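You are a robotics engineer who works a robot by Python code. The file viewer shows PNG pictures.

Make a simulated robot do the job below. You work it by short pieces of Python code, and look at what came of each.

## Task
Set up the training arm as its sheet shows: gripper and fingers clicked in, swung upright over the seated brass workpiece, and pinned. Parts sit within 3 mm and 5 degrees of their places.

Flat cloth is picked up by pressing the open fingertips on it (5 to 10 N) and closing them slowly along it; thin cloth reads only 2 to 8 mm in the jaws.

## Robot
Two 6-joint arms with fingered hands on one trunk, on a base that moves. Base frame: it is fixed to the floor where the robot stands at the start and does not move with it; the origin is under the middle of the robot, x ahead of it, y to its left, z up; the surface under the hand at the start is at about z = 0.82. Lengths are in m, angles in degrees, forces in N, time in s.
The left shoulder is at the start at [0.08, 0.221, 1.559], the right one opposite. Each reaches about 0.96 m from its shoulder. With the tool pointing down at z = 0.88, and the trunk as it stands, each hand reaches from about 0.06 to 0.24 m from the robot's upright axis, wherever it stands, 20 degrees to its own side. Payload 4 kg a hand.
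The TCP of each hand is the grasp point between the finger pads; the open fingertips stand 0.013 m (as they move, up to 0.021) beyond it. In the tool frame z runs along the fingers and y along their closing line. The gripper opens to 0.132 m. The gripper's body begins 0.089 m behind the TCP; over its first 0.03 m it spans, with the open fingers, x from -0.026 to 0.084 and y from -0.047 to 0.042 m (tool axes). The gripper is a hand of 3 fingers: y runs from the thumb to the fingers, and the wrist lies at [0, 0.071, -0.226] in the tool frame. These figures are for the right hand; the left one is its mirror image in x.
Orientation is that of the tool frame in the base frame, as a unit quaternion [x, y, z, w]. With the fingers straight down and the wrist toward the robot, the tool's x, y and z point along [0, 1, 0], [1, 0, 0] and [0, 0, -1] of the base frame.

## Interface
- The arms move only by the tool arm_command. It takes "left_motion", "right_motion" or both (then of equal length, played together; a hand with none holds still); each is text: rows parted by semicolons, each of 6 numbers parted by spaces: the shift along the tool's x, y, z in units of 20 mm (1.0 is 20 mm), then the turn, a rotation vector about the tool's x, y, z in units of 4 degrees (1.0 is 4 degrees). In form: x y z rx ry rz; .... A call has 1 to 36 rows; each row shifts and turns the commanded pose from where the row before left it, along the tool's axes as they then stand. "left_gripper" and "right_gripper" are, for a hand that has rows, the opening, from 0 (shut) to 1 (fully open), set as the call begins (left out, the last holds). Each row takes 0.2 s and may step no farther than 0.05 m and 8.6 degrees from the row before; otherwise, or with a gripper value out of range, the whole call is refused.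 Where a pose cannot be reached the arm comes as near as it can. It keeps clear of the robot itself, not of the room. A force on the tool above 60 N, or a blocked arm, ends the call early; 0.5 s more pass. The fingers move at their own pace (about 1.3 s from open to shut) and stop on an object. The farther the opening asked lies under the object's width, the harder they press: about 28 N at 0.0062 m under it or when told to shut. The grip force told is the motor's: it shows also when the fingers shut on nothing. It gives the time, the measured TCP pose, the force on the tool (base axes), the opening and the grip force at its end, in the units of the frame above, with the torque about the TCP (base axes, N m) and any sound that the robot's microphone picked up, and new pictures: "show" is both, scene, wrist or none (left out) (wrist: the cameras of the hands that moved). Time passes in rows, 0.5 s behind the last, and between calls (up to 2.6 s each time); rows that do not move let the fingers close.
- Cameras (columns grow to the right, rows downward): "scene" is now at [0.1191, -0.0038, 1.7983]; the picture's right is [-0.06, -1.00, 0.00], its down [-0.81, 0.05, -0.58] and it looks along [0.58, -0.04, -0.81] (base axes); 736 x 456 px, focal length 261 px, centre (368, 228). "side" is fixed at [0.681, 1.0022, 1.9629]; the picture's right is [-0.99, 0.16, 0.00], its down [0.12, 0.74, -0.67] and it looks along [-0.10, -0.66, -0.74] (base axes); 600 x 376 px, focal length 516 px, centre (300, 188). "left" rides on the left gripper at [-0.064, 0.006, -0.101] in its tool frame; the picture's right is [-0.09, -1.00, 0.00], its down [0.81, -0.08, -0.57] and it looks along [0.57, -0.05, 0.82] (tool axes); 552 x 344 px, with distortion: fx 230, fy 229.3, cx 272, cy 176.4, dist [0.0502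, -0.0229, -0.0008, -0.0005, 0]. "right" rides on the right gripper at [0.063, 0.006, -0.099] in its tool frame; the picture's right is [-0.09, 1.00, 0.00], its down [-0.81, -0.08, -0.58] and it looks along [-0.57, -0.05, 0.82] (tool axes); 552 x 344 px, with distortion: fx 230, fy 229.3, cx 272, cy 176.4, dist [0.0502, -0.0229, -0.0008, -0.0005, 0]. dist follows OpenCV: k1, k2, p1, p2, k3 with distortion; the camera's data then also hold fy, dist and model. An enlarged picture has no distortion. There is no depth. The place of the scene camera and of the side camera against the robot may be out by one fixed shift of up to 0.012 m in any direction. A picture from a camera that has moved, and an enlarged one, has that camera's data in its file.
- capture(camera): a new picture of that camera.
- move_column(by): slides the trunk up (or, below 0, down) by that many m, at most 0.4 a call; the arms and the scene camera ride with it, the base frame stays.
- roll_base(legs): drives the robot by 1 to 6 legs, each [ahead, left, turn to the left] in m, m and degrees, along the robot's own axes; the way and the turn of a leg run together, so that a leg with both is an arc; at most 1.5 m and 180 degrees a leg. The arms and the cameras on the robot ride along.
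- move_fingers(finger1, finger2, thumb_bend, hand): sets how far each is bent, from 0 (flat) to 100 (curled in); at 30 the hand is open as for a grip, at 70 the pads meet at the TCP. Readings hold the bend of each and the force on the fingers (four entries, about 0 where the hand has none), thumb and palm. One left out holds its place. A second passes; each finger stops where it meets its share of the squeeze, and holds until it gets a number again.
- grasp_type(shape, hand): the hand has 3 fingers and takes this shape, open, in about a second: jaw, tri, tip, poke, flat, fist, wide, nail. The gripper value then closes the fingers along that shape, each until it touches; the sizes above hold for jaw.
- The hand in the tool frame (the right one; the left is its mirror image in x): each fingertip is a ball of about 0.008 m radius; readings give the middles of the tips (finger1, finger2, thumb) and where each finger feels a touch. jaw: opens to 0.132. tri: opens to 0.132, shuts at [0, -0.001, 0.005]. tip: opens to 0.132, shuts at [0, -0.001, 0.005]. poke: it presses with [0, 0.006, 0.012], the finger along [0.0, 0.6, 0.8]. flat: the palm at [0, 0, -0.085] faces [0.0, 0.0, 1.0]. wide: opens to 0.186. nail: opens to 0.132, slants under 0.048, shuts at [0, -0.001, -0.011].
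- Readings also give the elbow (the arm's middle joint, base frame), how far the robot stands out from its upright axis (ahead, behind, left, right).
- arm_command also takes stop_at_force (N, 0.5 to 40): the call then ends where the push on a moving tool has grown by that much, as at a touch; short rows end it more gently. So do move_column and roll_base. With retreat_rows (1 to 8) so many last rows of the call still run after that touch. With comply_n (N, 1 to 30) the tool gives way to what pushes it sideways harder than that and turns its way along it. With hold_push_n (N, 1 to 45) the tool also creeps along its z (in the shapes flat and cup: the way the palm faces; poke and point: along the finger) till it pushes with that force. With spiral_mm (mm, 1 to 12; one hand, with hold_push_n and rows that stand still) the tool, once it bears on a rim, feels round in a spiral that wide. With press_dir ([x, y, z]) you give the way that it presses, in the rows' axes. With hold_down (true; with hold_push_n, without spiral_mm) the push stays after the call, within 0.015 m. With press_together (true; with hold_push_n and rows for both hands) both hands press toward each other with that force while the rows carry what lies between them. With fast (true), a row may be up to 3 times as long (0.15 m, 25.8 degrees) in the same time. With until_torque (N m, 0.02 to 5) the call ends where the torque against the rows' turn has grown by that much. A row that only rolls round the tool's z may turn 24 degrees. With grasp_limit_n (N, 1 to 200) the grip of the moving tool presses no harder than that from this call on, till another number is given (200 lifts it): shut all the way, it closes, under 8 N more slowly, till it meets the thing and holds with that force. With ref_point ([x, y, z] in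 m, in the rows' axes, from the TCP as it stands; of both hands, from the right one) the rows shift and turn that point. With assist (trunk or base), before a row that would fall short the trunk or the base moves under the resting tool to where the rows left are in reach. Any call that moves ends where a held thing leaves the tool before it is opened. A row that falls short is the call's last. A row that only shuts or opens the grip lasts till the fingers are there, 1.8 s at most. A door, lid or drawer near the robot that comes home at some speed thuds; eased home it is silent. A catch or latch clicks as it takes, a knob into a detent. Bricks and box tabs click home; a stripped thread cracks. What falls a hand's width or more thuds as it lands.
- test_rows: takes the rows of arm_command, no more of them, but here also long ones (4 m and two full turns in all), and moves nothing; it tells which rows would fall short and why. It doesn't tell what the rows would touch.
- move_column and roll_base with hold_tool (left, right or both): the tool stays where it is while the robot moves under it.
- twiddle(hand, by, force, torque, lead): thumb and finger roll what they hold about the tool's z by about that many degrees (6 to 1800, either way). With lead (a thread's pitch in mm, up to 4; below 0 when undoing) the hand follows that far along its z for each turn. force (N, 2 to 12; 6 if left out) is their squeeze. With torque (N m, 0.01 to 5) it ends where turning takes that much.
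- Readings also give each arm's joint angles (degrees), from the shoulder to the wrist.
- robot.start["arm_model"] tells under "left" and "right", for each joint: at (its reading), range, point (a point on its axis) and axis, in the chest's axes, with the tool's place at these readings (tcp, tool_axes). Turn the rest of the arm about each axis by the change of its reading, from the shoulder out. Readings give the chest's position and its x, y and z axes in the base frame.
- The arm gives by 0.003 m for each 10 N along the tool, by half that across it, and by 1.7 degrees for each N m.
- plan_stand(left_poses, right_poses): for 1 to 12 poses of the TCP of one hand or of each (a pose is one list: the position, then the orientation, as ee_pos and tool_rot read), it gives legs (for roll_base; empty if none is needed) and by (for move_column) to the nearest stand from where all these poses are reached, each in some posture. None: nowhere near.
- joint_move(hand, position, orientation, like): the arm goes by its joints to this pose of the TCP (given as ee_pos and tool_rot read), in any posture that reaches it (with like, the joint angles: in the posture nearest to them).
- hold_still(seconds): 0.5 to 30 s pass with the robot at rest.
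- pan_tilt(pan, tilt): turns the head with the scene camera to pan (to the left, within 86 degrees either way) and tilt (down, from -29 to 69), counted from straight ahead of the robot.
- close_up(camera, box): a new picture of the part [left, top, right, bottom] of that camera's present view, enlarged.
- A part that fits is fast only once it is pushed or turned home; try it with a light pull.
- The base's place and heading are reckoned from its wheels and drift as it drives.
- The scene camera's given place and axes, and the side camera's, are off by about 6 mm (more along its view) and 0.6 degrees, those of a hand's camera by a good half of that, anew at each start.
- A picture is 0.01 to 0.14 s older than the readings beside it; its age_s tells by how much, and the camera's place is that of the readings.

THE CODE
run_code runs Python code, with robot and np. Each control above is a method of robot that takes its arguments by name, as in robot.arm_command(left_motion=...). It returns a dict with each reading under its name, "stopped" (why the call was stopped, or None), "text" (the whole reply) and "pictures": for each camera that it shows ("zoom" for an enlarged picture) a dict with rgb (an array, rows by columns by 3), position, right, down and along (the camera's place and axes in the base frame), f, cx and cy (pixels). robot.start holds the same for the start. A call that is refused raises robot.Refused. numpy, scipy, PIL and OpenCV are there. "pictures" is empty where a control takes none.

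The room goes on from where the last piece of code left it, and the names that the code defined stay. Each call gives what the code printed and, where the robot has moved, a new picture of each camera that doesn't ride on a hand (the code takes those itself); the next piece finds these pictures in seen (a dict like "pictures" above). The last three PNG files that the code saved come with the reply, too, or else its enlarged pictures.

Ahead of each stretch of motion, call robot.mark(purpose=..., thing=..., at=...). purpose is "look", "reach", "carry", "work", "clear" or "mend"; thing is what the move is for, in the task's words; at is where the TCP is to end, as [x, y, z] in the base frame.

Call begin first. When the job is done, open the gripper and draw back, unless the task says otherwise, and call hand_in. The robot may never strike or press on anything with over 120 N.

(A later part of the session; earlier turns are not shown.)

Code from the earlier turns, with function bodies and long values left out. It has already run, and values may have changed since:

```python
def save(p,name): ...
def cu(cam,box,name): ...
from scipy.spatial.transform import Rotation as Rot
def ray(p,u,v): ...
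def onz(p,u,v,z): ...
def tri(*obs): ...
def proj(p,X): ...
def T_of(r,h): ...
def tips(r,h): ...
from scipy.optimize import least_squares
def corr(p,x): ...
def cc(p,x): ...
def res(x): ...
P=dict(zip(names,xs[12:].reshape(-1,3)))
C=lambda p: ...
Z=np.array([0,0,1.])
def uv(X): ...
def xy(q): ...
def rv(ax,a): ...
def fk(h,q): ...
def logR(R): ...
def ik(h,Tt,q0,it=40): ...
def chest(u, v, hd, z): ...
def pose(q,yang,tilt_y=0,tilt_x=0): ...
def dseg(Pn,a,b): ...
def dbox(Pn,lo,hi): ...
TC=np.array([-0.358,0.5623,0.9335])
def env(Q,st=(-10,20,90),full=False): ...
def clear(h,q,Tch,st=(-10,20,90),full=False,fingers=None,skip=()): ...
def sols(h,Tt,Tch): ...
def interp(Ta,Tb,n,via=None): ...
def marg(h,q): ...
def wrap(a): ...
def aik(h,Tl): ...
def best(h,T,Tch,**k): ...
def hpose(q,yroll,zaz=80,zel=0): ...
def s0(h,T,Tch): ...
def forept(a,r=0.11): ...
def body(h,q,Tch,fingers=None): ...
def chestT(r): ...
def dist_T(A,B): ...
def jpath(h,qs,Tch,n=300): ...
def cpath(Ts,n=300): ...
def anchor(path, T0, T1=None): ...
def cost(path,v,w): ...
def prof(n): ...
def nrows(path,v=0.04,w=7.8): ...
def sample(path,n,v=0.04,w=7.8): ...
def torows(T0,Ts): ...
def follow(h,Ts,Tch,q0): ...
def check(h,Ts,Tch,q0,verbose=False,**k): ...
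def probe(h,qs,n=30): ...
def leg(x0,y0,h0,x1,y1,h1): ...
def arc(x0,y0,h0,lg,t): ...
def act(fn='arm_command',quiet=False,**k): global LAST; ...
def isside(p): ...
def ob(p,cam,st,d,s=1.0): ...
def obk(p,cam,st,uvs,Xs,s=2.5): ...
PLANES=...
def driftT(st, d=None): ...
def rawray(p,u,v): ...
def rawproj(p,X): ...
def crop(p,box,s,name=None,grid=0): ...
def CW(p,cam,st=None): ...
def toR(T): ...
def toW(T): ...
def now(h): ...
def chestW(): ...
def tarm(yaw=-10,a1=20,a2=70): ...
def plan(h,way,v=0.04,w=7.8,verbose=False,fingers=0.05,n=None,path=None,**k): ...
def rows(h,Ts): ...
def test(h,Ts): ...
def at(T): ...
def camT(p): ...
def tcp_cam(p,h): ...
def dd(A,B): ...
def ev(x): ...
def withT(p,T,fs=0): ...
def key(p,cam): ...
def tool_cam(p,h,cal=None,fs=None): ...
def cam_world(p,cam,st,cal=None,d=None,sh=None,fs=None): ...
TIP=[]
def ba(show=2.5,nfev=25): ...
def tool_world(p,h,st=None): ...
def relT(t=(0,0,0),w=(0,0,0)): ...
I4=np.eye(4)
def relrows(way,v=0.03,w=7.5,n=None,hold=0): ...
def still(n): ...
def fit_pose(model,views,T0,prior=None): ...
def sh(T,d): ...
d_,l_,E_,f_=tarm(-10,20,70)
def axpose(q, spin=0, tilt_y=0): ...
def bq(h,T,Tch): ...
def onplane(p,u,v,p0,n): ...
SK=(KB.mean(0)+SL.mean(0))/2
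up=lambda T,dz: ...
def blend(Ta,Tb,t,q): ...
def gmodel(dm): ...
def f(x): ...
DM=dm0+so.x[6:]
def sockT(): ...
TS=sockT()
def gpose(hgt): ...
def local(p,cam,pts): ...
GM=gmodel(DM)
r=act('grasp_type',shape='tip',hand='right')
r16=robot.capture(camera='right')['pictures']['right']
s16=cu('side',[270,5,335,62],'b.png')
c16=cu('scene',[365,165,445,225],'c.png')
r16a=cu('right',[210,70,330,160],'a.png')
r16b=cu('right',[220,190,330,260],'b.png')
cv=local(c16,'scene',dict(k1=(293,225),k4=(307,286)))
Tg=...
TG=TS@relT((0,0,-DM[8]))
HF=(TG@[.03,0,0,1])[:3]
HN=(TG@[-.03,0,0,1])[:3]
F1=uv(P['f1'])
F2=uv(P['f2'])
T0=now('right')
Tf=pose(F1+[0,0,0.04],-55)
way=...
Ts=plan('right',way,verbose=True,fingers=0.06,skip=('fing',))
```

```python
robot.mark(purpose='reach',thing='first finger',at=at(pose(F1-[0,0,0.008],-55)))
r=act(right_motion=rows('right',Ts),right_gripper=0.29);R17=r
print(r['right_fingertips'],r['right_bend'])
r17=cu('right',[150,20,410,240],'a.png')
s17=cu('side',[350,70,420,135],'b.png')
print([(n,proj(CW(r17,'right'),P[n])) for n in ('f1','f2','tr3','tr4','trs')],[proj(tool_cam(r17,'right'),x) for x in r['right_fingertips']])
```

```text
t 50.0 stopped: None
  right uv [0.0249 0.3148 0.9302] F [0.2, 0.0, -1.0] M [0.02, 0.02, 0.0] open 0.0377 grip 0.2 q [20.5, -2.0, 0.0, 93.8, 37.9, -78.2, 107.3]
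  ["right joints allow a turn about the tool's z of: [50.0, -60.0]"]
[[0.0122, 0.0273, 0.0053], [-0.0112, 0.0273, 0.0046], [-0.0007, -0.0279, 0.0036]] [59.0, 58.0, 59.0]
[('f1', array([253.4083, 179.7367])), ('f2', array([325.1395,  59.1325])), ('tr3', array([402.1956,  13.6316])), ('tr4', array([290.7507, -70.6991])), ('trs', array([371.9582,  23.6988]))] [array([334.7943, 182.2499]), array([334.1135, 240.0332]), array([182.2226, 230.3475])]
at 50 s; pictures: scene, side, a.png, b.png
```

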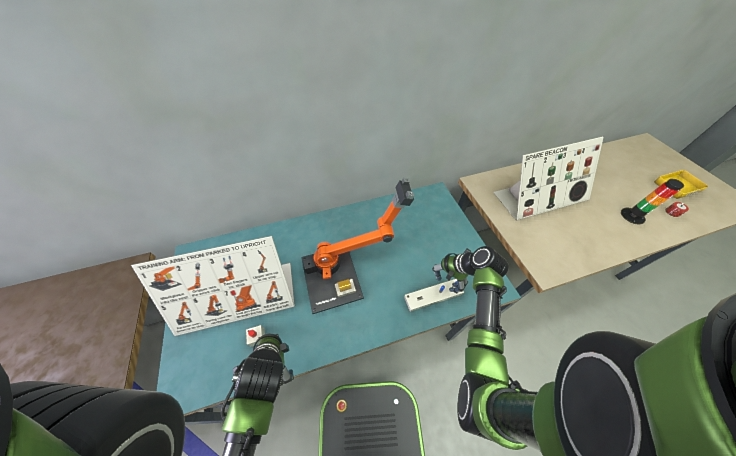

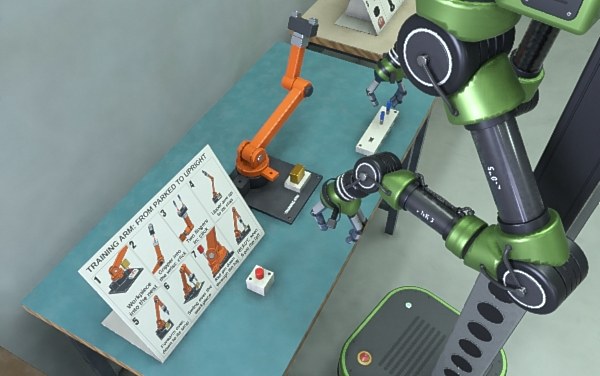

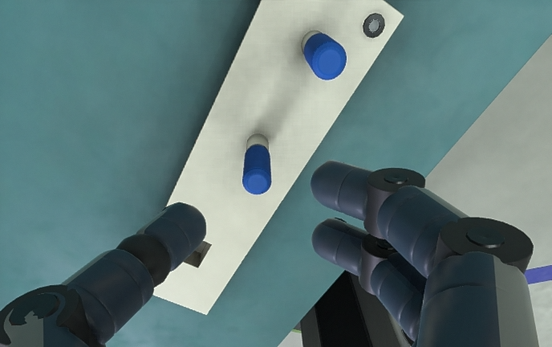

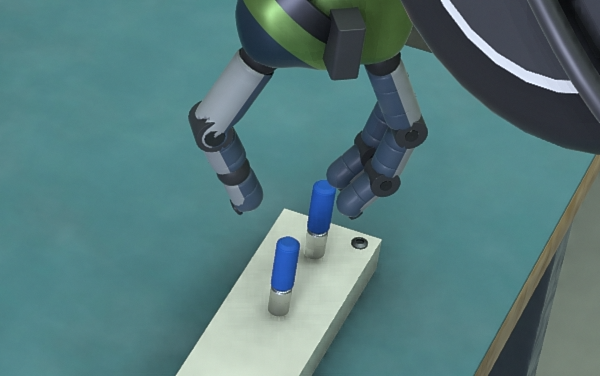

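```python
r17a=cu('right',[235,85,295,155],'a.png')
ob(r17,'right',2,dict(f1=(257,181),f2=(329,61),trs=(373.5,25.5),tr3=(404,15),tr2=(207,314)),1.5)
ob(s17,'side',2,dict(f1=(288,243),f2=(323.5,187),trs=(359.5,243),tr3=(381,239),tr4=(284,209)))
for (u,v),X in zip([(334,183),(334,239),(183,226)],R17['right_fingertips']): TIP.append((r17,'right',u,v,np.array(X)))
ba()
Tt=tool_world(r17,'right');Ti=np.linalg.inv(Tt);print([(Ti@np.r_[P[n],1])[:3] for n in ('f1','f2')],Ti[:3,:3]@-Z,uv(P['f1']),uv(P['f2']))
c=CW(r17a,'right');print(proj(c,P['f1']),c['f']/((P['f1']-c['position'])@c['along']))
sw=CW(s17,'side');print([uv(onplane(sw,u,v,P['f1'],np.r_[sw['along'][:2],0])) for u,v in ((274,262),(298,265),(282,285),(270,300),(290,302),(279,308))])
```

```text
scene [-0.0036  0.004  -0.0049] [-0.303  -0.4193  0.0564] -0.0008
side [ 0.0012  0.0089 -0.0014] [-0.2073 -0.4226 -0.0361] -0.0002
left [-0.0023 -0.0003  0.0019] [-0.1894  0.4045 -0.0885] 0.0018
right [ 0.0017  0.0003 -0.0114] [-0.1755  0.1105  0.3099] -0.0021
drift 1 [0.0008 0.0016] -1.0971553785461088
drift 2 [0.007  0.0013] -1.2571674241748856
rms 0.5624429681258895 cost 86.90207298777023 [(('right', 2, 'tr4'), array([1., 3.]))]
shots [('left', array([-0.7,  0.1,  0.7])), ('left', array([-0.3, -0.5,  0.8])), ('left', array([-0.3,  0.6, -0.4])), ('left', array([0.7, 1.5, 0.5])), ('right', array([-1. ,  0.2, -0.3])), ('right', array([-0.9, -0.2, -0.4])), ('right', array([ 0.2,  0.1, -0.1])), ('right', array([ 1.5,  0.1, -0.6])), ('right', array([ 0.3, -0. ,  0.4])), ('right', array([-0.9, -0.3, -0.1])), ('scene', array([-0.1, -0.9,  0.4])), ('scene', array([ 0.1, -0.7,  1. ])), ('scene', array([ 0.2,  0.5, -0.8])), ('scene', array([ 0.1,  0.6, -0.2])), ('scene', array([-0.3,  0.2, -0.4])), ('scene', array([-0. ,  0.4, -0. ]))]
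[array([-0.0008, -0.0012,  0.0395]), array([0.0441, 0.03  , 0.0395])] [-0.0002  0.0006  1.    ] [0.0269 0.313  0.8916] [0.0815 0.3131 0.8916]
[288.9256 251.9016] 7102.320981671115
[array([0.0239, 0.3184, 0.878 ]), array([0.0303, 0.3065, 0.8757]), array([0.0269, 0.3129, 0.8613]), array([0.0243, 0.3177, 0.8504]), array([0.0297, 0.3077, 0.8488]), array([0.027 , 0.3127, 0.8445])]
at 50 s; pictures: a.png
```

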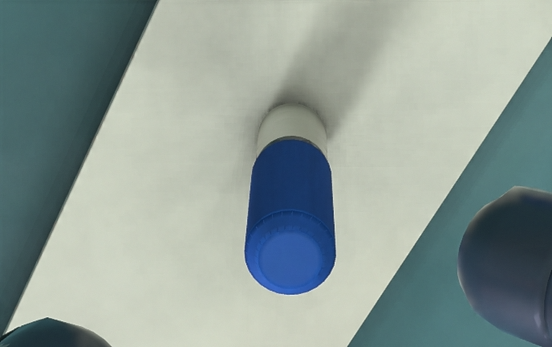

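```python
r=act(right_motion=relrows([relT((-0.0009,-0.0038,0.022)),relT((-0.0009,-0.0038,0.0485))],v=0.018))
r=act(right_motion=still(1),right_gripper=0.0,grasp_limit_n=14);R18=r
print(r['right_fingertips'],r['right_finger forces'],r.get('right_touch'))
r18=cu('right',[200,70,360,210],'a.png')
s18=cu('side',[350,70,420,135],'b.png')
```

```text
t 51.3 stopped: None
  right uv [0.0204 0.3212 0.8831] F [0.9, 0.1, -0.4] M [0.0, 0.01, -0.01] open 0.0377 grip 0.0 q [19.5, -0.7, 0.0, 84.4, 39.2, -71.3, 102.8]
  ["right joints allow a turn about the tool's z of: [50.0, -90.0]"]
t 53.4 stopped: None
  right uv [0.0205 0.3211 0.8828] F [-0.3, 0.4, 0.7] M [0.0, -0.01, -0.04] open 0.0028 grip 9.7 q [19.5, -0.7, 0.0, 84.4, 39.2, -71.2, 102.8]
  ["right joints allow a turn about the tool's z of: [50.0, -90.0]"]
[[0.0119, 0.0133, 0.005], [-0.0118, 0.0029, 0.0037], [0.0002, -0.0053, 0.0034]] [9.0, 2.9, 0.1, 0.0, 10.0, 0.1] [[0.0078, 0.0097, 0.0043], [-0.005, 0.0028, 0.0013], [0.0002, 0.0007, 0.0038]]
at 53 s; pictures: scene, side, a.png, b.png
```

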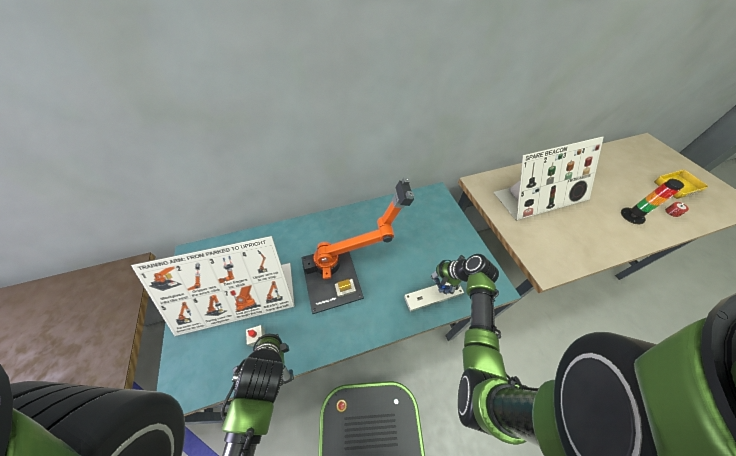

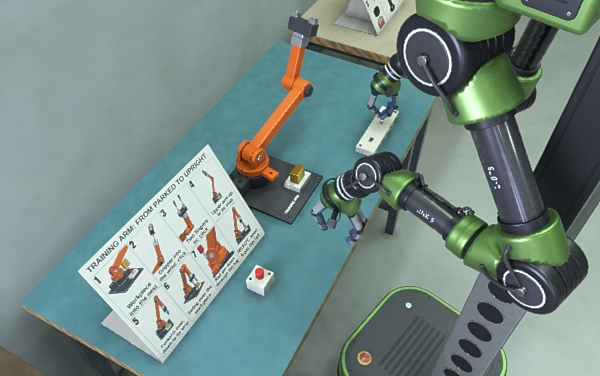

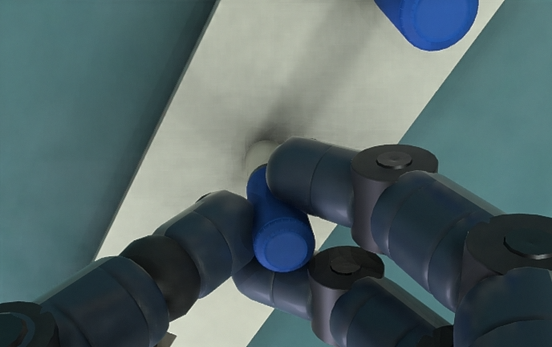

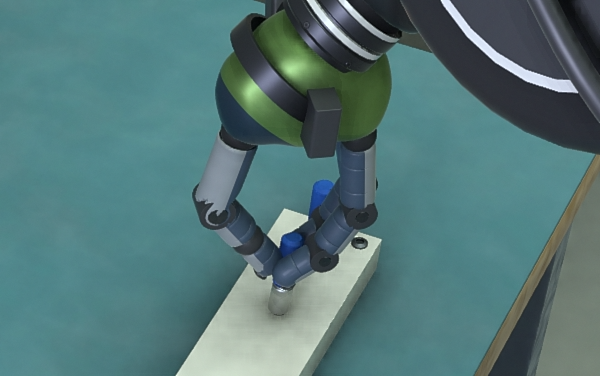

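```python
robot.mark(purpose='carry',thing='first finger into the gripper',at=[round(float(x),4) for x in toR(sh(TG,TG[:3,0]*0.03-TG[:3,2]*0.04))[:3,3]])
r=act(right_motion=torows(I4,[relT((0,0,-d)) for d in (0.004,0.011,0.02,0.03,0.036)]));R19=r
print(r['right_fingertips'],r['right_finger forces'],r.get('right_touch'))
r19=cu('right',[220,90,340,200],'a.png')
s19=cu('side',[355,80,410,135],'b.png')
c19=cu('scene',[405,255,485,315],'c.png')
```

```text
t 55.0 stopped: None
  right uv [0.0196 0.3198 0.9178] F [0.3, -0.4, -0.7] M [0.0, 0.0, 0.01] open 0.0015 grip 9.5 q [19.5, -1.7, 0.0, 91.5, 38.0, -76.0, 106.8]
  ["right joints allow a turn about the tool's z of: [50.0, -70.0]"]
[[0.0119, 0.0133, 0.005], [-0.0118, 0.0036, 0.0043], [0.0002, -0.0053, 0.0034]] [8.2, 2.7, 0.1, 0.0, 7.5, 0.0] [[0.0066, 0.01, 0.0049], [-0.0052, 0.0051, 0.0022], [0.0006, 0.0001, 0.0029]]
at 55 s; pictures: scene, side, a.png, b.png, c.png
```

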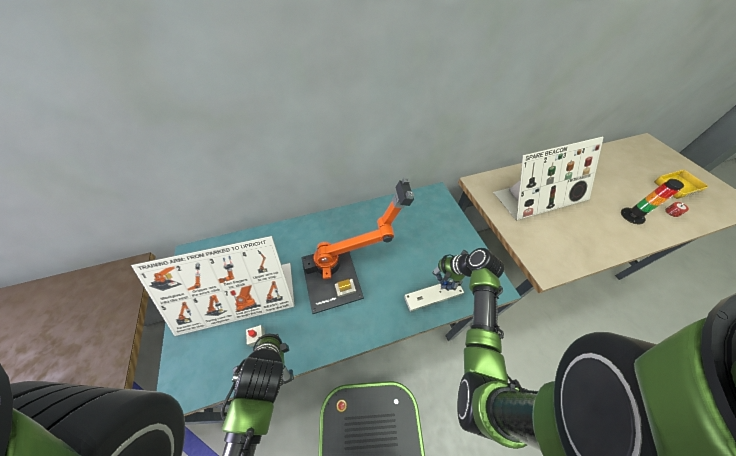

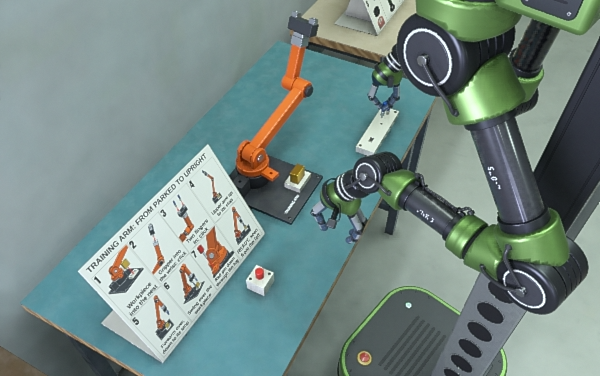

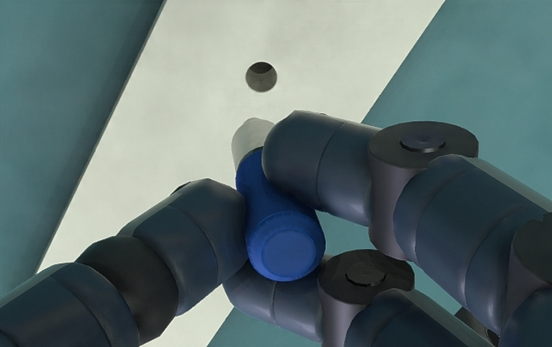

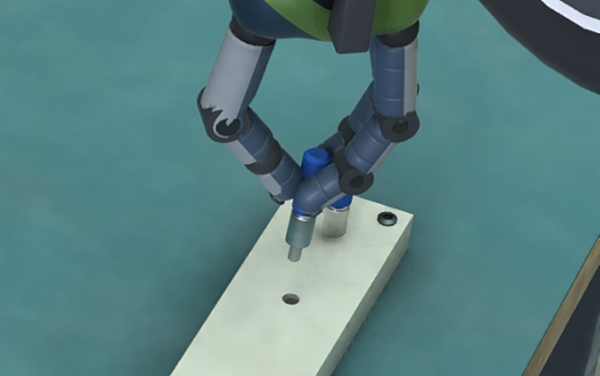

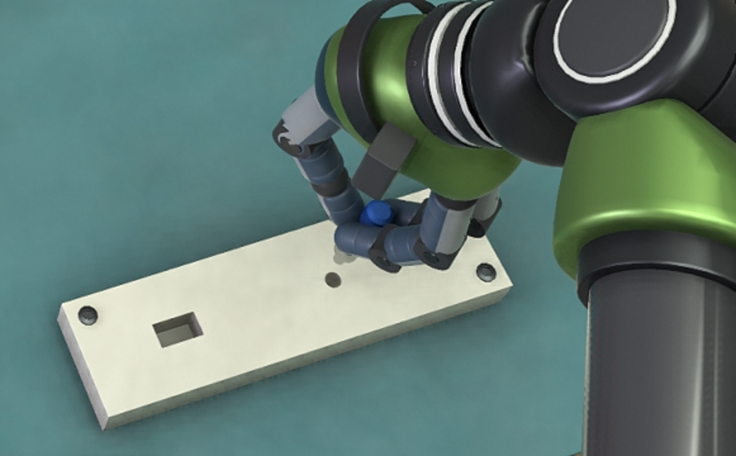

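```python
P['th1']=P['f1']-[0,0,0.0485]
ob(r19,'right',2,dict(th1=(261.5,76.5)),1.5);ob(s19,'side',2,dict(th1=(291,299),trs=(387,218),tr3=(413,213)));ob(c19,'scene',2,dict(th1=(333,279.5),trs=(486,272),tr1=(62,304),tr2=(108,417),tr3=(512,285)))
PLANES[2].append('th1')
ba(nfev=12);print(uv(P['th1']))
Tt=tool_world(r19,'right');Ti=np.linalg.inv(Tt)
def fit_rod(views,T0,L0,free=('tip',),prior=None):
    # rod from its top along +z; returns top, axis, lengths
    ks=list(L0)
    def un(x):
        T=T0@ev(np.r_[x[:5],0]);L=dict(L0)
        for i,k in enumerate(free): L[k]=L0[k]+x[5+i]
        return T,L
    def f(x):
        T,L=un(x);r=[]
        for cam,pts,s in views:
            for n,(u,v) in pts.items(): r+=list((proj(cam,(T@[0,0,L[n],1])[:3])-[u,v])/s)
        return np.r_[r,x[5:]/0.003,x[:3]/(prior[0] if prior else 0.02),x[3:5]/(prior[1] if prior else 0.3)]
    so=least_squares(f,np.zeros(5+len(free)),x_scale=0.01);print('res',np.round(so.fun,1));return un(so.x)
L0=dict(top=0,blue=0.0303,shank=0.0485,tip=0.060)
Tr,LF=fit_rod([(CW(r19,'right'),dict(top=(291,252),shank=(252,143)),2),(CW(s19,'side'),dict(top=(317,154),blue=(302.5,212),shank=(297,241),tip=(294,258)),1.5),(CW(c19,'scene'),dict(top=(377,211)),1.5)],Tt@relT((0.002,0.006,-0.009)),L0)
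Fh=Ti@Tr;print(LF,dd(I4,Fh),'tip',Fh@[0,0,LF['tip'],1]);print('hand px of tip',proj(CW(r19,'right'),(Tr@[0,0,LF['tip'],1])[:3]))
```

```text
scene [-0.0039  0.0043 -0.0047] [-0.2969 -0.4068  0.0616] -0.0011
side [ 0.0013  0.0084 -0.0012] [-0.2227 -0.4233 -0.0291] -0.0002
left [-0.0023 -0.0003  0.0019] [-0.1825  0.4048 -0.0778] 0.0018
right [ 0.0017  0.0003 -0.0114] [-0.1695  0.1167  0.3066] -0.002
drift 1 [0.0007 0.0014] -1.0946638627265208
drift 2 [0.007  0.0015] -1.2724955299697343
rms 0.5580908683150387 cost 88.83646826776163 [(('right', 2, 'tr4'), array([1., 3.]))]
shots [('left', array([-0.7,  0. ,  0.6])), ('left', array([-0.3, -0.5,  0.7])), ('left', array([-0.3,  0.6, -0.4])), ('left', array([0.7, 1.5, 0.5])), ('right', array([-1.1,  0.2, -0.3])), ('right', array([-0.9, -0.3, -0.4])), ('right', array([-0.,  0.,  0.])), ('right', array([ 0.1, -0. , -0.1])), ('right', array([ 1.5,  0.1, -0.6])), ('right', array([ 0.3, -0. ,  0.4])), ('right', array([-1. , -0.3, -0.1])), ('scene', array([-0.1, -1. ,  0.4])), ('scene', array([ 0.2, -0.8,  1.2])), ('scene', array([-0.2,  0.3, -0.5])), ('scene', array([ 0.3,  0.4, -0.5])), ('scene', array([ 0.1,  0.5, -0.2])), ('scene', array([-0.3,  0.2, -0.3])), ('scene', array([-0. ,  0.3, -0. ]))]
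[0.0265 0.3127 0.843 ]
res [-1.7 -0.1  1.2  0.4  0.6  1.   1.  -1.5 -0.8  0.5 -1.5 -0.2  1.9  1.  -0.8  0.   0.1 -0.   0.4 -0.2]
{'top': 0, 'blue': 0.0303, 'shank': 0.0485, 'tip': np.float64(0.057727629435983197)} (array([ 2.2,  8. , -9.5]), array([ 6.34, -3.51, -0.  ])) tip [-0.0013  0.0016  0.0478  1.    ]
hand px of tip [249.9829 129.2815]
at 55 s; pictures: none, as the robot has not moved
```

```python
TS=sockT();TG=TS@relT((0,0,-DM[8]));HF=(TG@[.03,0,0,1])[:3];HN=(TG@[-.03,0,0,1])[:3]
def rodpose(hole,hgt,spin,Fh,L): 
    T=TG.copy();T[:3,3]=hole;return T@relT((0,0,-hgt-L),(0,0,-spin))@np.linalg.inv(Fh)
T0=now('right');Tp=rodpose(HF,0.014,-40,Fh,LF['tip']);qp=uv(Tp[:3,3]);print(qp)
way=[blend(T0,Tp,0.08,[0.027,0.33,1.0]),blend(T0,Tp,0.45,[0.015,0.42,1.17]),blend(T0,Tp,0.85,qp+[0.012,-0.055,0.012]),blend(T0,Tp,0.98,qp+[0.004,-0.012,0.009]),Tp]
Ts=plan('right',way,verbose=True,fingers=0.01,skip=('fing',));test('right',Ts)
tipw=np.array([uv((T@Fh@[0,0,LF['tip'],1])[:3]) for T in Ts]);print('tip over socket tops',np.c_[(tipw-uv(HF))@f_,(tipw-uv(HF))@l_,(tipw-uv(HF))@np.cross(l_,f_)][-9:])
```

```text
slot 0.020942494220696963 0.011236063056453619 0.011113159363734085
[-0.0324  0.5807  1.2637]
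[0.0241 0.3175 0.9332] [ 19.  -1.  93.  38. -78. 109.] 37 (0.096, 'fin', 'table')
[0.0256 0.3222 0.964 ] [ 19.  -0.  97.  37. -82. 112.] 33 (0.127, 'fin', 'table')
[0.0271 0.3305 1.0019] [ 19.   1. 102.  38. -87. 116.] 28 (0.155, 'palm', 'grip')
[0.0275 0.3426 1.0388] [ 18.   4. 105.  38. -91. 120.] 24 (0.143, 'palm', 'grip')
[0.0261 0.359  1.0741] [ 17.   8. 106.  39. -95. 124.] 20 (0.13, 'fin', 'grip')
[0.0234 0.3782 1.1078] [ 16.  12. 107.  40. -98. 128.] 17 (0.109, 'fin', 'grip')
[0.0195 0.3992 1.1403] [  15.   16.  106.   41. -101.  131.] 14 (0.09, 'fin', 'grip')
[0.0147 0.4213 1.1719] [  14.   21.  104.   42. -103.  135.] 12 (0.081, 'fin', 'grip')
[0.0082 0.4428 1.2036] [  12.   26.  102.   43. -104.  138.] 11 (0.076, 'fin', 'grip')
[0.     0.465  1.2345] [  11.   31.  100.   44. -105.  141.] 10 (0.073, 'fin', 'grip')
[-0.0096  0.4911  1.2616] [   9.   36.   96.   45. -105.  143.] 10 (0.079, 'fin', 'grip')
[-0.0203  0.525   1.2756] [   7.   41.   89.   45. -102.  143.] 13 (0.084, 'fin', 'grip')
[-0.0257  0.5556  1.2743] [  6.  44.  81.  45. -99. 141.] 16 (0.08, 'fin', 'grip')
[-0.03    0.5738  1.2701] [  6.  46.  76.  45. -96. 140.] 19 (0.074, 'fin', 'grip')
[-0.0324  0.5807  1.2637] [  5.  47.  74.  45. -95. 139.] 20 (0.068, 'fin', 'grip')
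right 15 rows; joint margin 10.0 clear (0.068, 'fin', 'grip')
every row is in reach
tip over socket tops [[-0.0723 -0.1688  0.1264]
 [-0.0458 -0.1479  0.1066]
 [-0.0197 -0.128   0.0853]
 [ 0.005  -0.1077  0.0627]
 [ 0.0255 -0.0838  0.0393]
 [ 0.0329 -0.0524  0.0178]
 [ 0.0278 -0.0234  0.0073]
 [ 0.0213 -0.0063  0.0012]
 [ 0.014  -0.     -0.    ]]
at 55 s; pictures: scene, side
```

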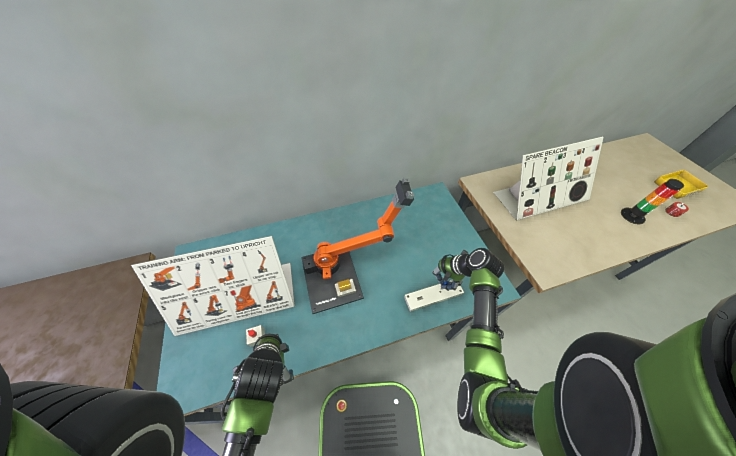

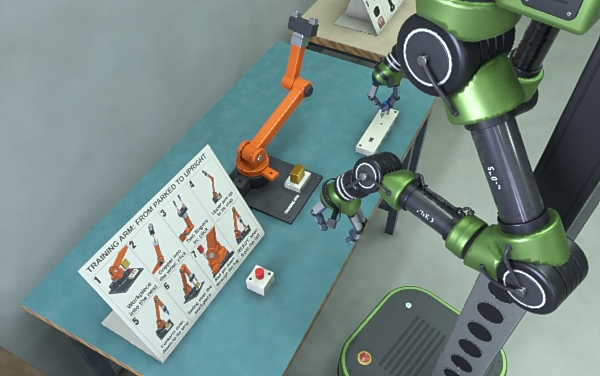

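```python
r=act(right_motion=rows('right',Ts));R20=r
print(r['right_fingertips'],r['right_finger forces'],r.get('right_touch'))
r20=cu('right',[215,75,345,200],'a.png')
s20=cu('side',[270,0,335,45],'b.png')
c20=cu('scene',[375,150,445,205],'c.png')
```

```text
t 58.7 stopped: None
  right uv [-0.0399  0.5833  1.2652] F [-0.7, -0.6, -0.9] M [0.01, 0.02, 0.05] open 0.0019 grip 9.9 q [5.7, 45.9, 0.0, 76.1, 45.3, -95.7, 139.9]
  ["right joints allow a turn about the tool's z of: [30.0, -40.0]"]
[[0.0121, 0.0139, 0.006], [-0.012, 0.0021, 0.0033], [0.0001, -0.0051, 0.0019]] [6.6, 3.1, 0.1, 0.0, 7.2, 0.0] [[0.0072, 0.0092, 0.0057], [-0.0052, 0.0034, 0.002], [-0.0003, 0.0014, 0.0025]]
at 59 s; pictures: scene, side, a.png, b.png, c.png
```

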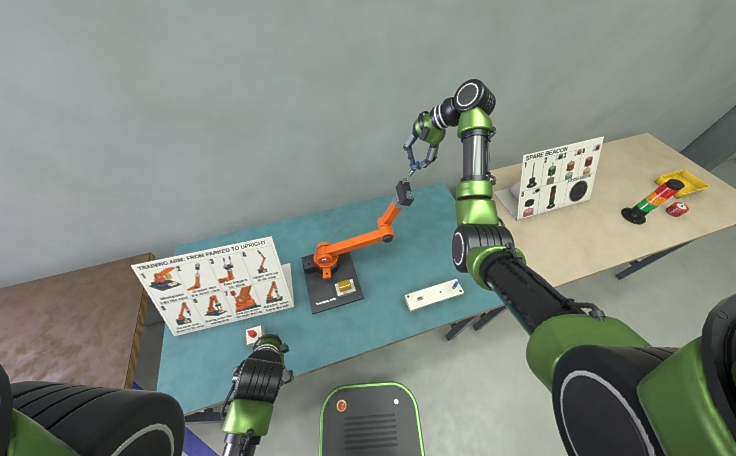

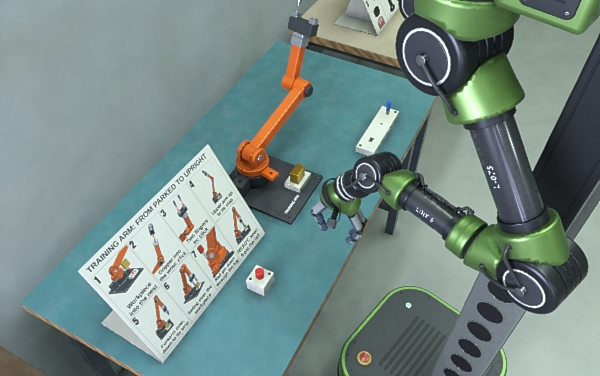

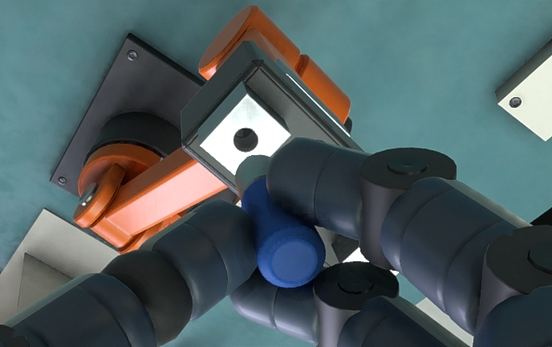

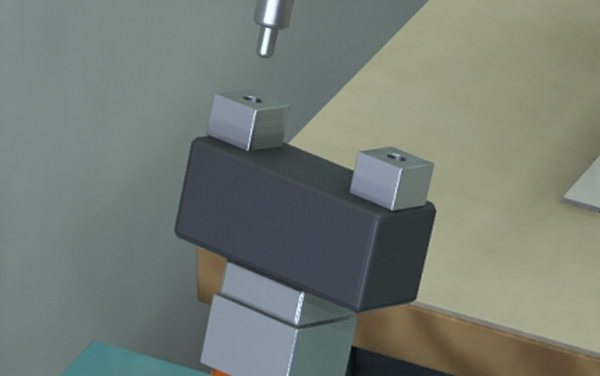

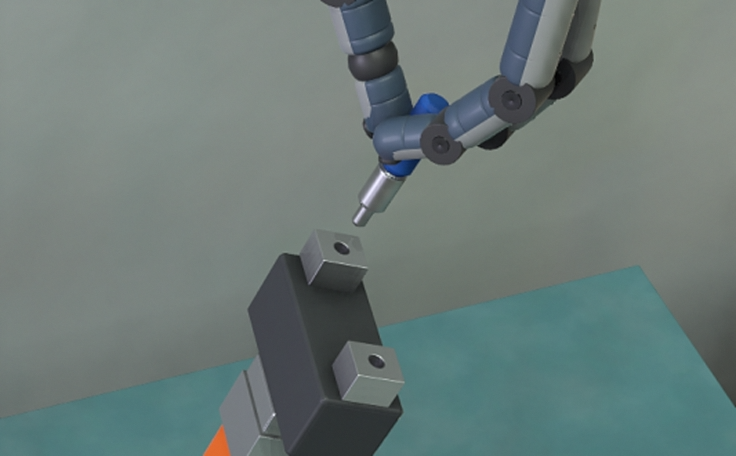

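```python
P['HF']=HF;P['HN']=HN
def localT(p,cam,pts):
    c=CW(p,cam);e=np.array([np.array(q)-proj(c,P[n]) for n,q in pts.items()]);print(cam,'offset',np.round(e,1).tolist())
    X=P[list(pts)[0]];zz=(X-c['position'])@c['along'];m=e.mean(0);sft=-(c['right']*m[0]+c['down']*m[1])*zz/c['f'];c['position']=c['position']+sft;return c,sft
sv,_=localT(s20,'side',dict(HF=(253,99),HN=(397,157)));cv,_=localT(c20,'scene',dict(HF=(341,248),HN=(376,361)));hv,sft=localT(r20,'right',dict(HF=(245.5,139)))
Tt=sh(tool_world(r20,'right'),sft)
Tr,LF=fit_rod([(hv,dict(top=(295,260),shank=(254,173)),2),(sv,dict(shank=(271,23),tip=(265,55)),1.2),(cv,dict(top=(434,103),shank=(372,202),tip=(358,222)),1.5)],Tt@Fh,dict(L0,tip=0.059))
TH=TG.copy();TH[:3,3]=HF
print(LF,'tip vs hole',(np.linalg.inv(TH)@Tr@[0,0,LF['tip'],1])[:3]*1000,'axis',np.degrees((np.linalg.inv(TH)@Tr)[:2,2]),'in hand',dd(Tt,Tr))
```

```text
side offset [[2.8, -4.9], [3.5, -4.6]]
scene offset [[1.2, -5.0], [2.2, -5.1]]
right offset [[-3.5, -3.5]]
res [-1.3  0.4  1.8  0.3 -0.2  0.4 -0.9  0.1  1.7  0.6 -0.3 -0.2  0.3 -0.3 -0.1  0.   0.1  0.   0.1 -0.1]
{'top': 0, 'blue': 0.0303, 'shank': 0.0485, 'tip': np.float64(0.05883302245661128)} tip vs hole [ -0.9335  -0.3802 -14.9331] axis [-0.4794 -2.419 ] in hand (array([ 2.3,  9.2, -8.9]), array([ 7.75, -5.55, -0.07]))
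at 59 s; pictures: none, as the robot has not moved
```

```python
def insert_rows(Tt,Tr,TH,L,hs):
    Fh=np.linalg.inv(Tt)@Tr
    a=np.cross(Tr[:3,2],TH[:3,2]);Rn=Rot.from_rotvec(a).as_matrix()@Tr[:3,:3];out=[]
    for hgt in hs:
        T=np.eye(4);T[:3,:3]=Rn;T[:3,3]=TH[:3,3]-TH[:3,2]*(hgt+L);out.append(np.linalg.inv(Tt)@T@np.linalg.inv(Fh))
    return out
Ts=insert_rows(Tt,Tr,TH,LF['tip'],[0.010,0.006,0.003,0.0,-0.003,-0.006,-0.009,-0.011,-0.013,-0.015,-0.017])
robot.mark(purpose='work',thing='first finger in: click',at=at(Tt@Ts[-4]))
r=act(right_motion=torows(I4,Ts),stop_at_force=13);R21=r
print('in by',-(toW(T_of(r,'right'))[:3,3]-Tt[:3,3])@xy(f_),r['right_fingertips'],r['right_finger forces'])
r21=cu('right',[215,75,345,200],'a.png')
s21=cu('side',[270,0,335,45],'b.png')
c21=cu('scene',[375,150,445,205],'c.png')
```

```text
t 61.3 stopped: None
  right uv [-0.0499  0.5859  1.2411] F [-1.0, -2.9, 10.9] M [-0.09, 0.06, 0.04] open 0.0015 grip 13.1 q [3.7, 43.8, 0.0, 76.1, 42.2, -93.0, 138.0]
  ["right joints allow a turn about the tool's z of: [30.0, -50.0]", 'heard: snap']
in by 0.026493590254170033 [[0.0117, 0.0129, 0.0049], [-0.012, 0.0021, 0.0033], [-0.0001, -0.0047, 0.0022]] [10.3, 7.3, 0.1, 0.0, 13.5, 0.0]
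at 61 s; pictures: scene, side, a.png, b.png, c.png
```

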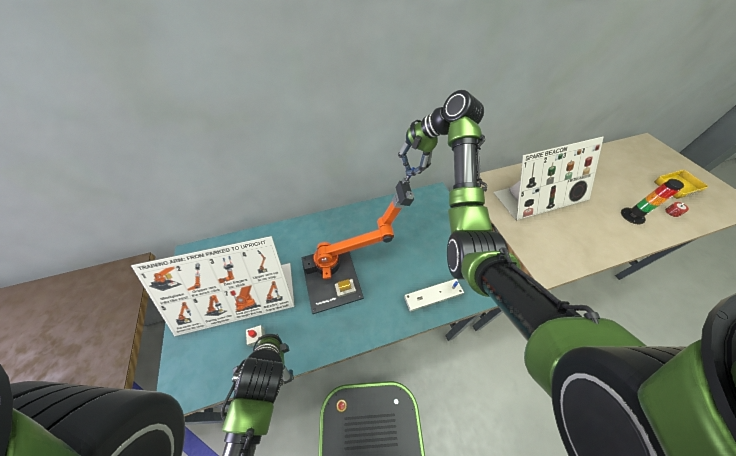

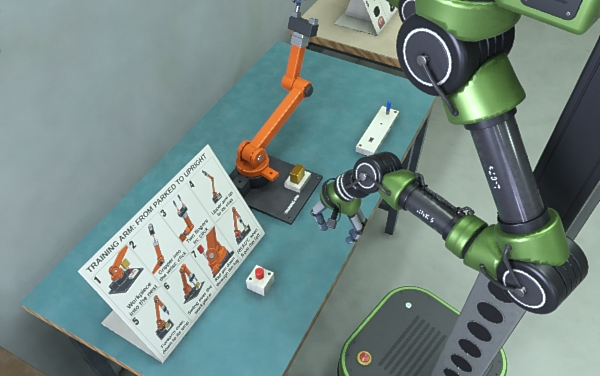

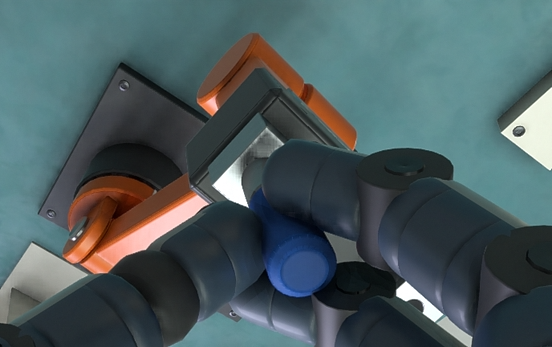

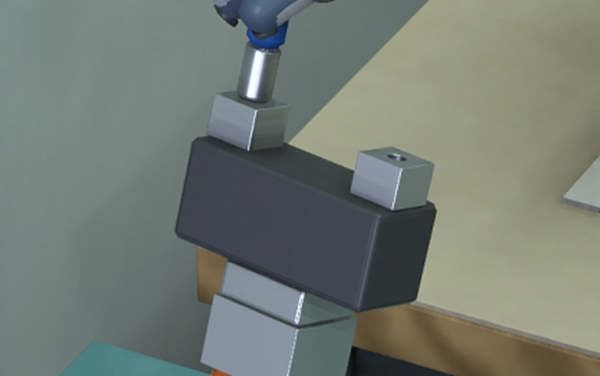

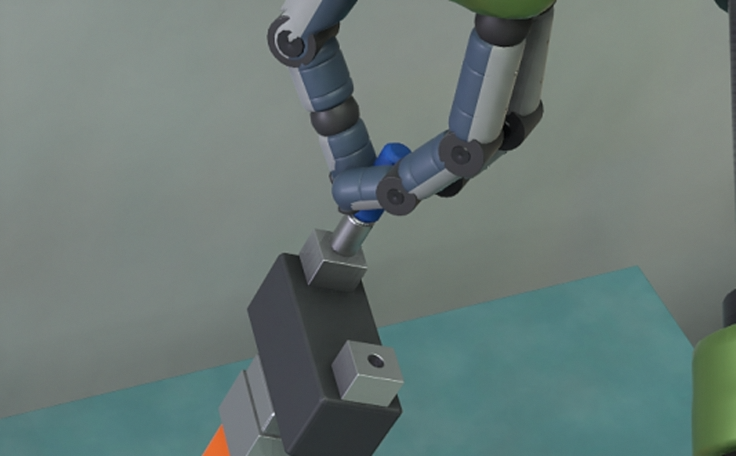

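```python
ax=now('right')[:3,:3].T@xy(f_)
r=act(right_motion=torows(I4,[relT(ax*d) for d in (0.004,0.007,0.0087,0.0087,0.0087,0.0087)]));R22=r
print('moved',(toW(T_of(r,'right'))[:3,3]-toW(T_of(R21,'right'))[:3,3])@xy(f_),r['right_mean force'],r['right_finger forces'])
s22=cu('side',[270,0,335,45],'a.png')
```

```text
t 62.9 stopped: None
  right uv [-0.0496  0.5863  1.241 ] F [3.4, -1.1, -2.9] M [0.0, -0.1, 0.01] open 0.0 grip 13.8 q [3.9, 43.9, 0.0, 76.5, 42.4, -93.6, 138.4]
  ["right joints allow a turn about the tool's z of: [30.0, -50.0]"]
moved 2.4454868545844617e-06 [1.92, -0.39, -2.91] [10.4, 7.5, 0.1, 0.0, 11.5, 0.0]
at 63 s; pictures: scene, side, a.png
```

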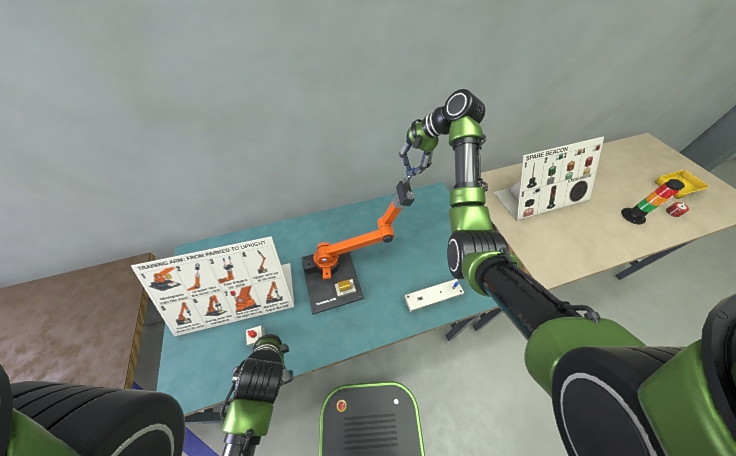

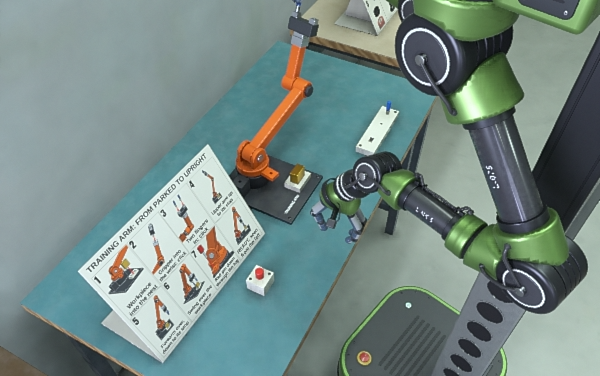

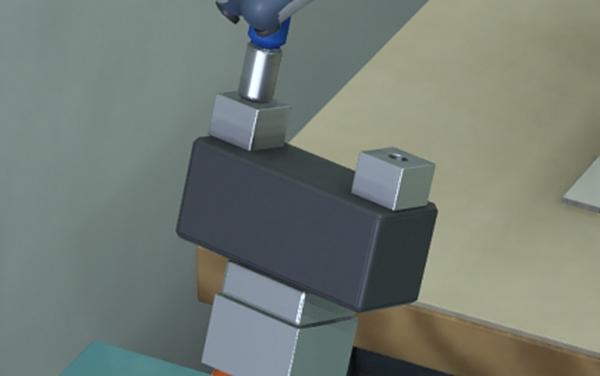

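```python
def env(Q,st=(-10,20,70),full=False):
    d,l,E,f=tarm(*st);o={}
    o['table']=dbox(Q,[-0.99,0.215,0.7],[0.31,0.86,0.823]);o['wall']=0.88-Q[:,1]
    Q2=Q.copy();Q2[:,0]=Q[:,0]-np.clip(Q[:,0],-0.93,-0.512)
    o['sheet']=np.minimum(dseg(Q2,[0,0.433,0.823],[0,0.581,1.087]),dseg(Q2,[0,0.62,0.823],[0,0.52,0.96]))-0.003
    o['turret']=np.minimum(dseg(Q,TC-[0,0,0.1],TC-[0,0,0.055])-0.046,dseg(Q,TC-0.015*l,TC+0.015*l)-0.031)
    o['upper']=dseg(Q,TC,E)-0.019;o['hub']=dseg(Q,E-0.005*l,E+0.04*l)-0.027
    o['fore']=dseg(Q,E+0.042*l,E+0.042*l+0.13*f)-0.021
    o['work']=dbox(Q,[-0.352,0.412,0.82],[-0.282,0.462,0.887])
    if full:
        G=E+0.042*l+0.165*f
        o['grip']=dseg(Q,G-0.028*l,G+0.028*l)-0.023
        o['fingF']=dseg(Q,G+0.03*l,G+0.03*l+0.075*f)-0.007;o['fingN']=dseg(Q,G-0.03*l,G-0.03*l+0.075*f)-0.007
    return o
TC=np.array([-0.3595,0.562,0.9335]);F2=uv(P['f2'])
T0=now('right');Tf=pose(F2+[0,0,0.04],-55);q0=uv(T0[:3,3])
way=[sh(T0,xy(f_)*0.034),blend(T0,Tf,0.15,q0+0.04*f_-0.045*l_+0.025*d_),blend(T0,Tf,0.5,[0.045,0.42,1.18]),blend(T0,Tf,0.9,[0.079,0.325,1.0]),Tf]
Ts=plan('right',way,verbose=True,fingers=0.038,skip=('fingN',));test('right',Ts)
robot.mark(purpose='reach',thing='second finger',at=at(pose(F2-[0,0,0.008],-55)))
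r=act(right_motion=still(3)+'; '+rows('right',Ts),right_gripper=0.29);R23=r
r23=cu('right',[150,20,410,240],'a.png')
r23a=cu('right',[235,85,295,155],'b.png')
print([(n,proj(CW(r23,'right'),P[n])) for n in ('f2','th1','tr3','tr4','trs')],proj(CW(r23a,'right'),P['f2']))
```

```text
[-0.0359  0.5854  1.2557] [  4.  46.  75.  43. -94. 139.] 21 (0.006, 'fin', 'fingF')
[-0.0243  0.5718  1.2757] [  5.  46.  79.  43. -98. 140.] 17 (0.018, 'fin', 'fingF')
[-0.0112  0.5357  1.2786] [   7.   42.   87.   43. -102.  142.] 13 (0.023, 'fin', 'fingF')
[0.0044 0.5022 1.2693] [  10.   38.   94.   44. -105.  142.] 10 (0.047, 'fin', 'fingF')
[0.0184 0.4744 1.2468] [  12.   33.   98.   44. -106.  140.] 9 (0.072, 'fin', 'grip')
[0.0307 0.4503 1.2194] [  14.   29.  101.   44. -106.  137.] 9 (0.076, 'fin', 'grip')
[0.0416 0.4278 1.1901] [  16.   25.  102.   43. -105.  134.] 10 (0.09, 'fin', 'grip')
[0.0511 0.4053 1.1603] [  18.   20.  104.   43. -104.  130.] 11 (0.103, 'fin', 'grip')
[0.0593 0.3841 1.1292] [  20.   16.  104.   42. -102.  126.] 13 (0.12, 'fin', 'grip')
[0.0664 0.3647 1.0967] [  22.   12.  104.   41. -100.  122.] 15 (0.142, 'fin', 'grip')
[0.0723 0.3475 1.0628] [ 24.   9. 102.  40. -97. 118.] 18 (0.163, 'palm', 'grip')
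[0.0768 0.3332 1.0273] [ 25.   6. 100.  40. -93. 113.] 22 (0.177, 'palm', 'grip')
[0.0796 0.3227 0.9904] [ 26.   5.  96.  39. -89. 109.] 26 (0.153, 'fin', 'table')
[0.0809 0.3168 0.9602] [ 26.   4.  92.  39. -85. 105.] 30 (0.123, 'fin', 'table')
[0.0814 0.314  0.9411] [ 26.   3.  90.  39. -83. 103.] 32 (0.104, 'fin', 'table')
[0.0815 0.313  0.9316] [ 26.   3.  88.  39. -82. 102.] 33 (0.095, 'fin', 'table')
right 16 rows; joint margin 9.0 clear (0.006, 'fin', 'fingF')
every row is in reach
t 68.8 stopped: None
  right uv [0.0804 0.3136 0.9346] F [1.1, -0.3, -0.2] M [0.0, 0.02, -0.02] open 0.0398 grip 0.0 q [27.0, 2.9, 0.0, 89.1, 38.9, -82.6, 102.1]
  ["right joints allow a turn about the tool's z of: [60.0, -60.0]", 'heard: pop, thud']
[('f2', array([252.6481, 174.9506])), ('th1', array([212.6381, 213.1558])), ('tr3', array([329.8833, 117.0003])), ('tr4', array([230.5559,  56.1567])), ('trs', array([304.8493, 124.7404]))] [276.963  233.7392]
at 69 s; pictures: scene, side, a.png, b.png
```

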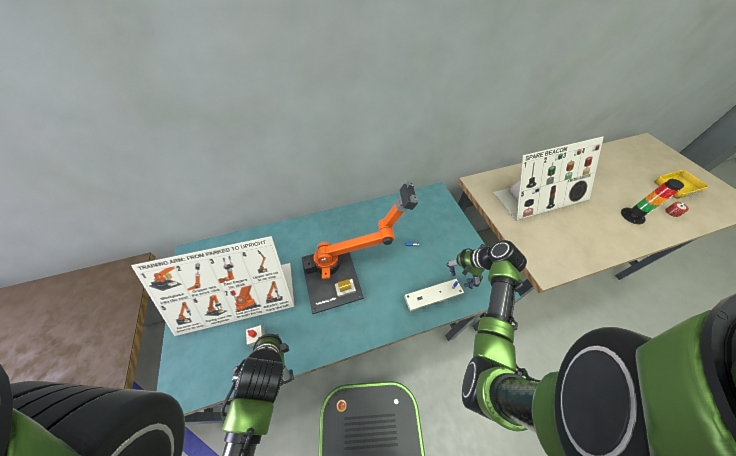

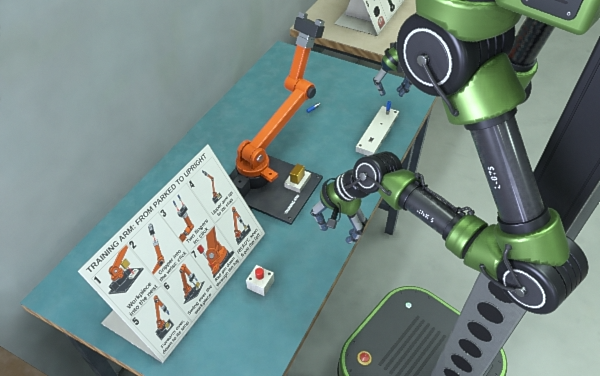

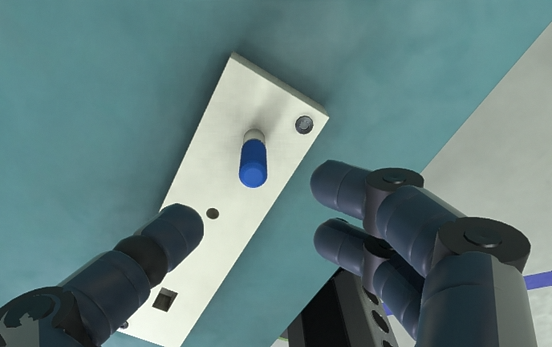

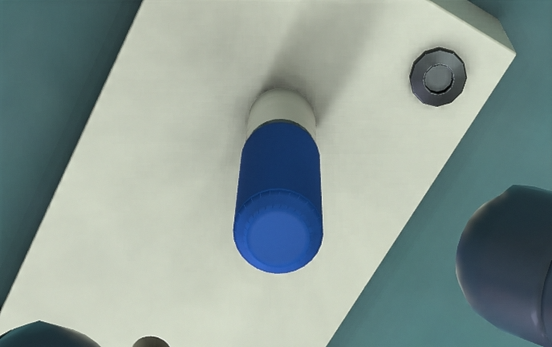

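```python
c23=cu('scene',[365,175,455,260],'a.png')
s23=cu('side',[265,5,365,120],'b.png')
s23f=cu('side',[285,75,350,125],'c.png')
print(R23['text'])
```

```text
time: 68.8
left_ee_pos: [0.4845, 0.3147, 0.997]
left_tool_rot: [-0.499, 0.866, 0.0, 0.001]
left_contact_force: [-0.7, -0.3, -0.1]
left_ft_torque: [0.03, 0.02, 0.0]
left_opening: 0.0478
left_finger_force: 0.1
left_shape: jaw
left_bend: [56.0, 56.0, 56.0]
left_finger forces: [0.0, 0.0, 0.1, 0.0, 0.1, 0.1]
left_fingertips: [[-0.0115, 0.0327, 0.0057], [0.012, 0.0316, 0.005], [0.0006, -0.0328, 0.0041]]
left_joint angles: [-7.9, -46.6, 0.0, 134.4, -21.3, -52.9, -145.8]
left_elbow: [0.2374, 0.636, 1.2764]
right_ee_pos: [0.2047, -0.2508, 0.9346]
right_tool_rot: [-0.707, 0.708, 0.001, 0.0]
right_contact_force: [1.1, -0.3, -0.2]
right_ft_torque: [0.0, 0.02, -0.02]
right_opening: 0.0398
right_finger_force: 0.0
right_shape: tip
right_bend: [58.0, 58.0, 57.0]
right_finger forces: [0.0, 0.0, 0.1, 0.1, 0.1, 0.0]
right_fingertips: [[0.0119, 0.0267, 0.0044], [-0.0123, 0.0283, 0.0051], [-0.0003, -0.0292, 0.0036]]
right_joint angles: [27.0, 2.9, 0.0, 89.1, 38.9, -82.6, 102.1]
right_elbow: [0.0545, 0.0834, 1.1852]
right joints allow a turn about the tool's z of: [60.0, -60.0]
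trunk travel left (down, up): [-0.812, 0.028]
robot x, y, heading: [0.153, 0.3427, -48.6]
stands out: [0.553, 0.29, 0.316, 0.469]
chest position: [0.1529, 0.3421, 1.56]
chest axes: [[0.6566, -0.7542, -0.0008], [0.7542, 0.6566, 0.0003], [0.0003, -0.0008, 1.0]]
head pan, tilt: [-3.7, 54.1]
heard: pop, thud
at 69 s; pictures: a.png, b.png, c.png
```

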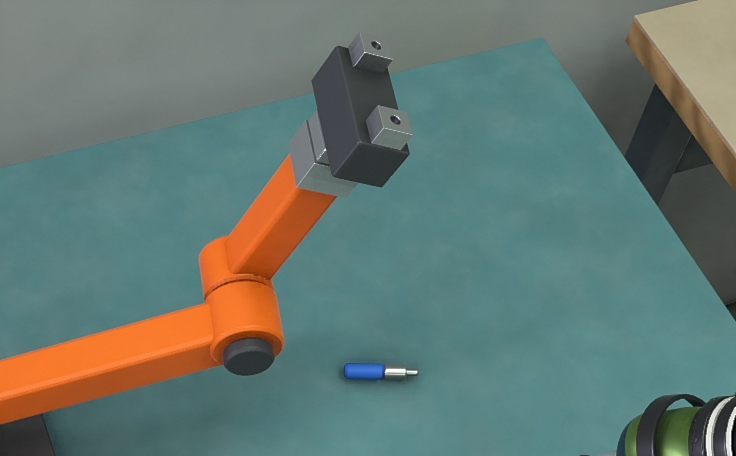

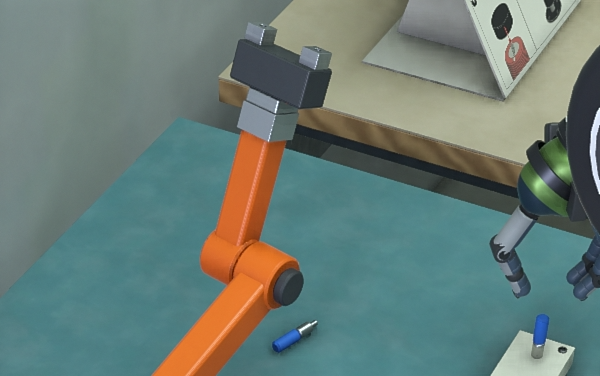

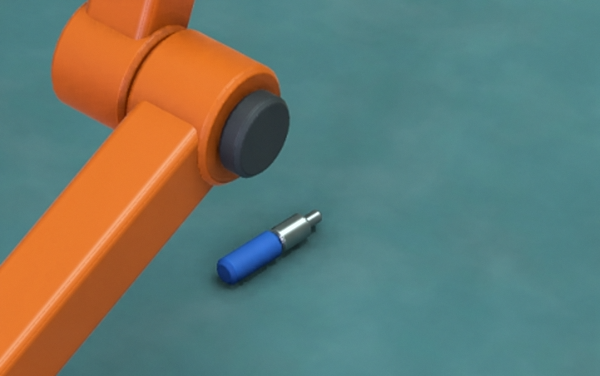

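```python
c23K=cu('scene',[372,175,442,250],'a.png')
c23A=cu('scene',[285,238,385,318],'b.png')
s23K=cu('side',[272,5,342,65],'c.png')
```

```text
at 69 s; pictures: a.png, b.png, c.png
```

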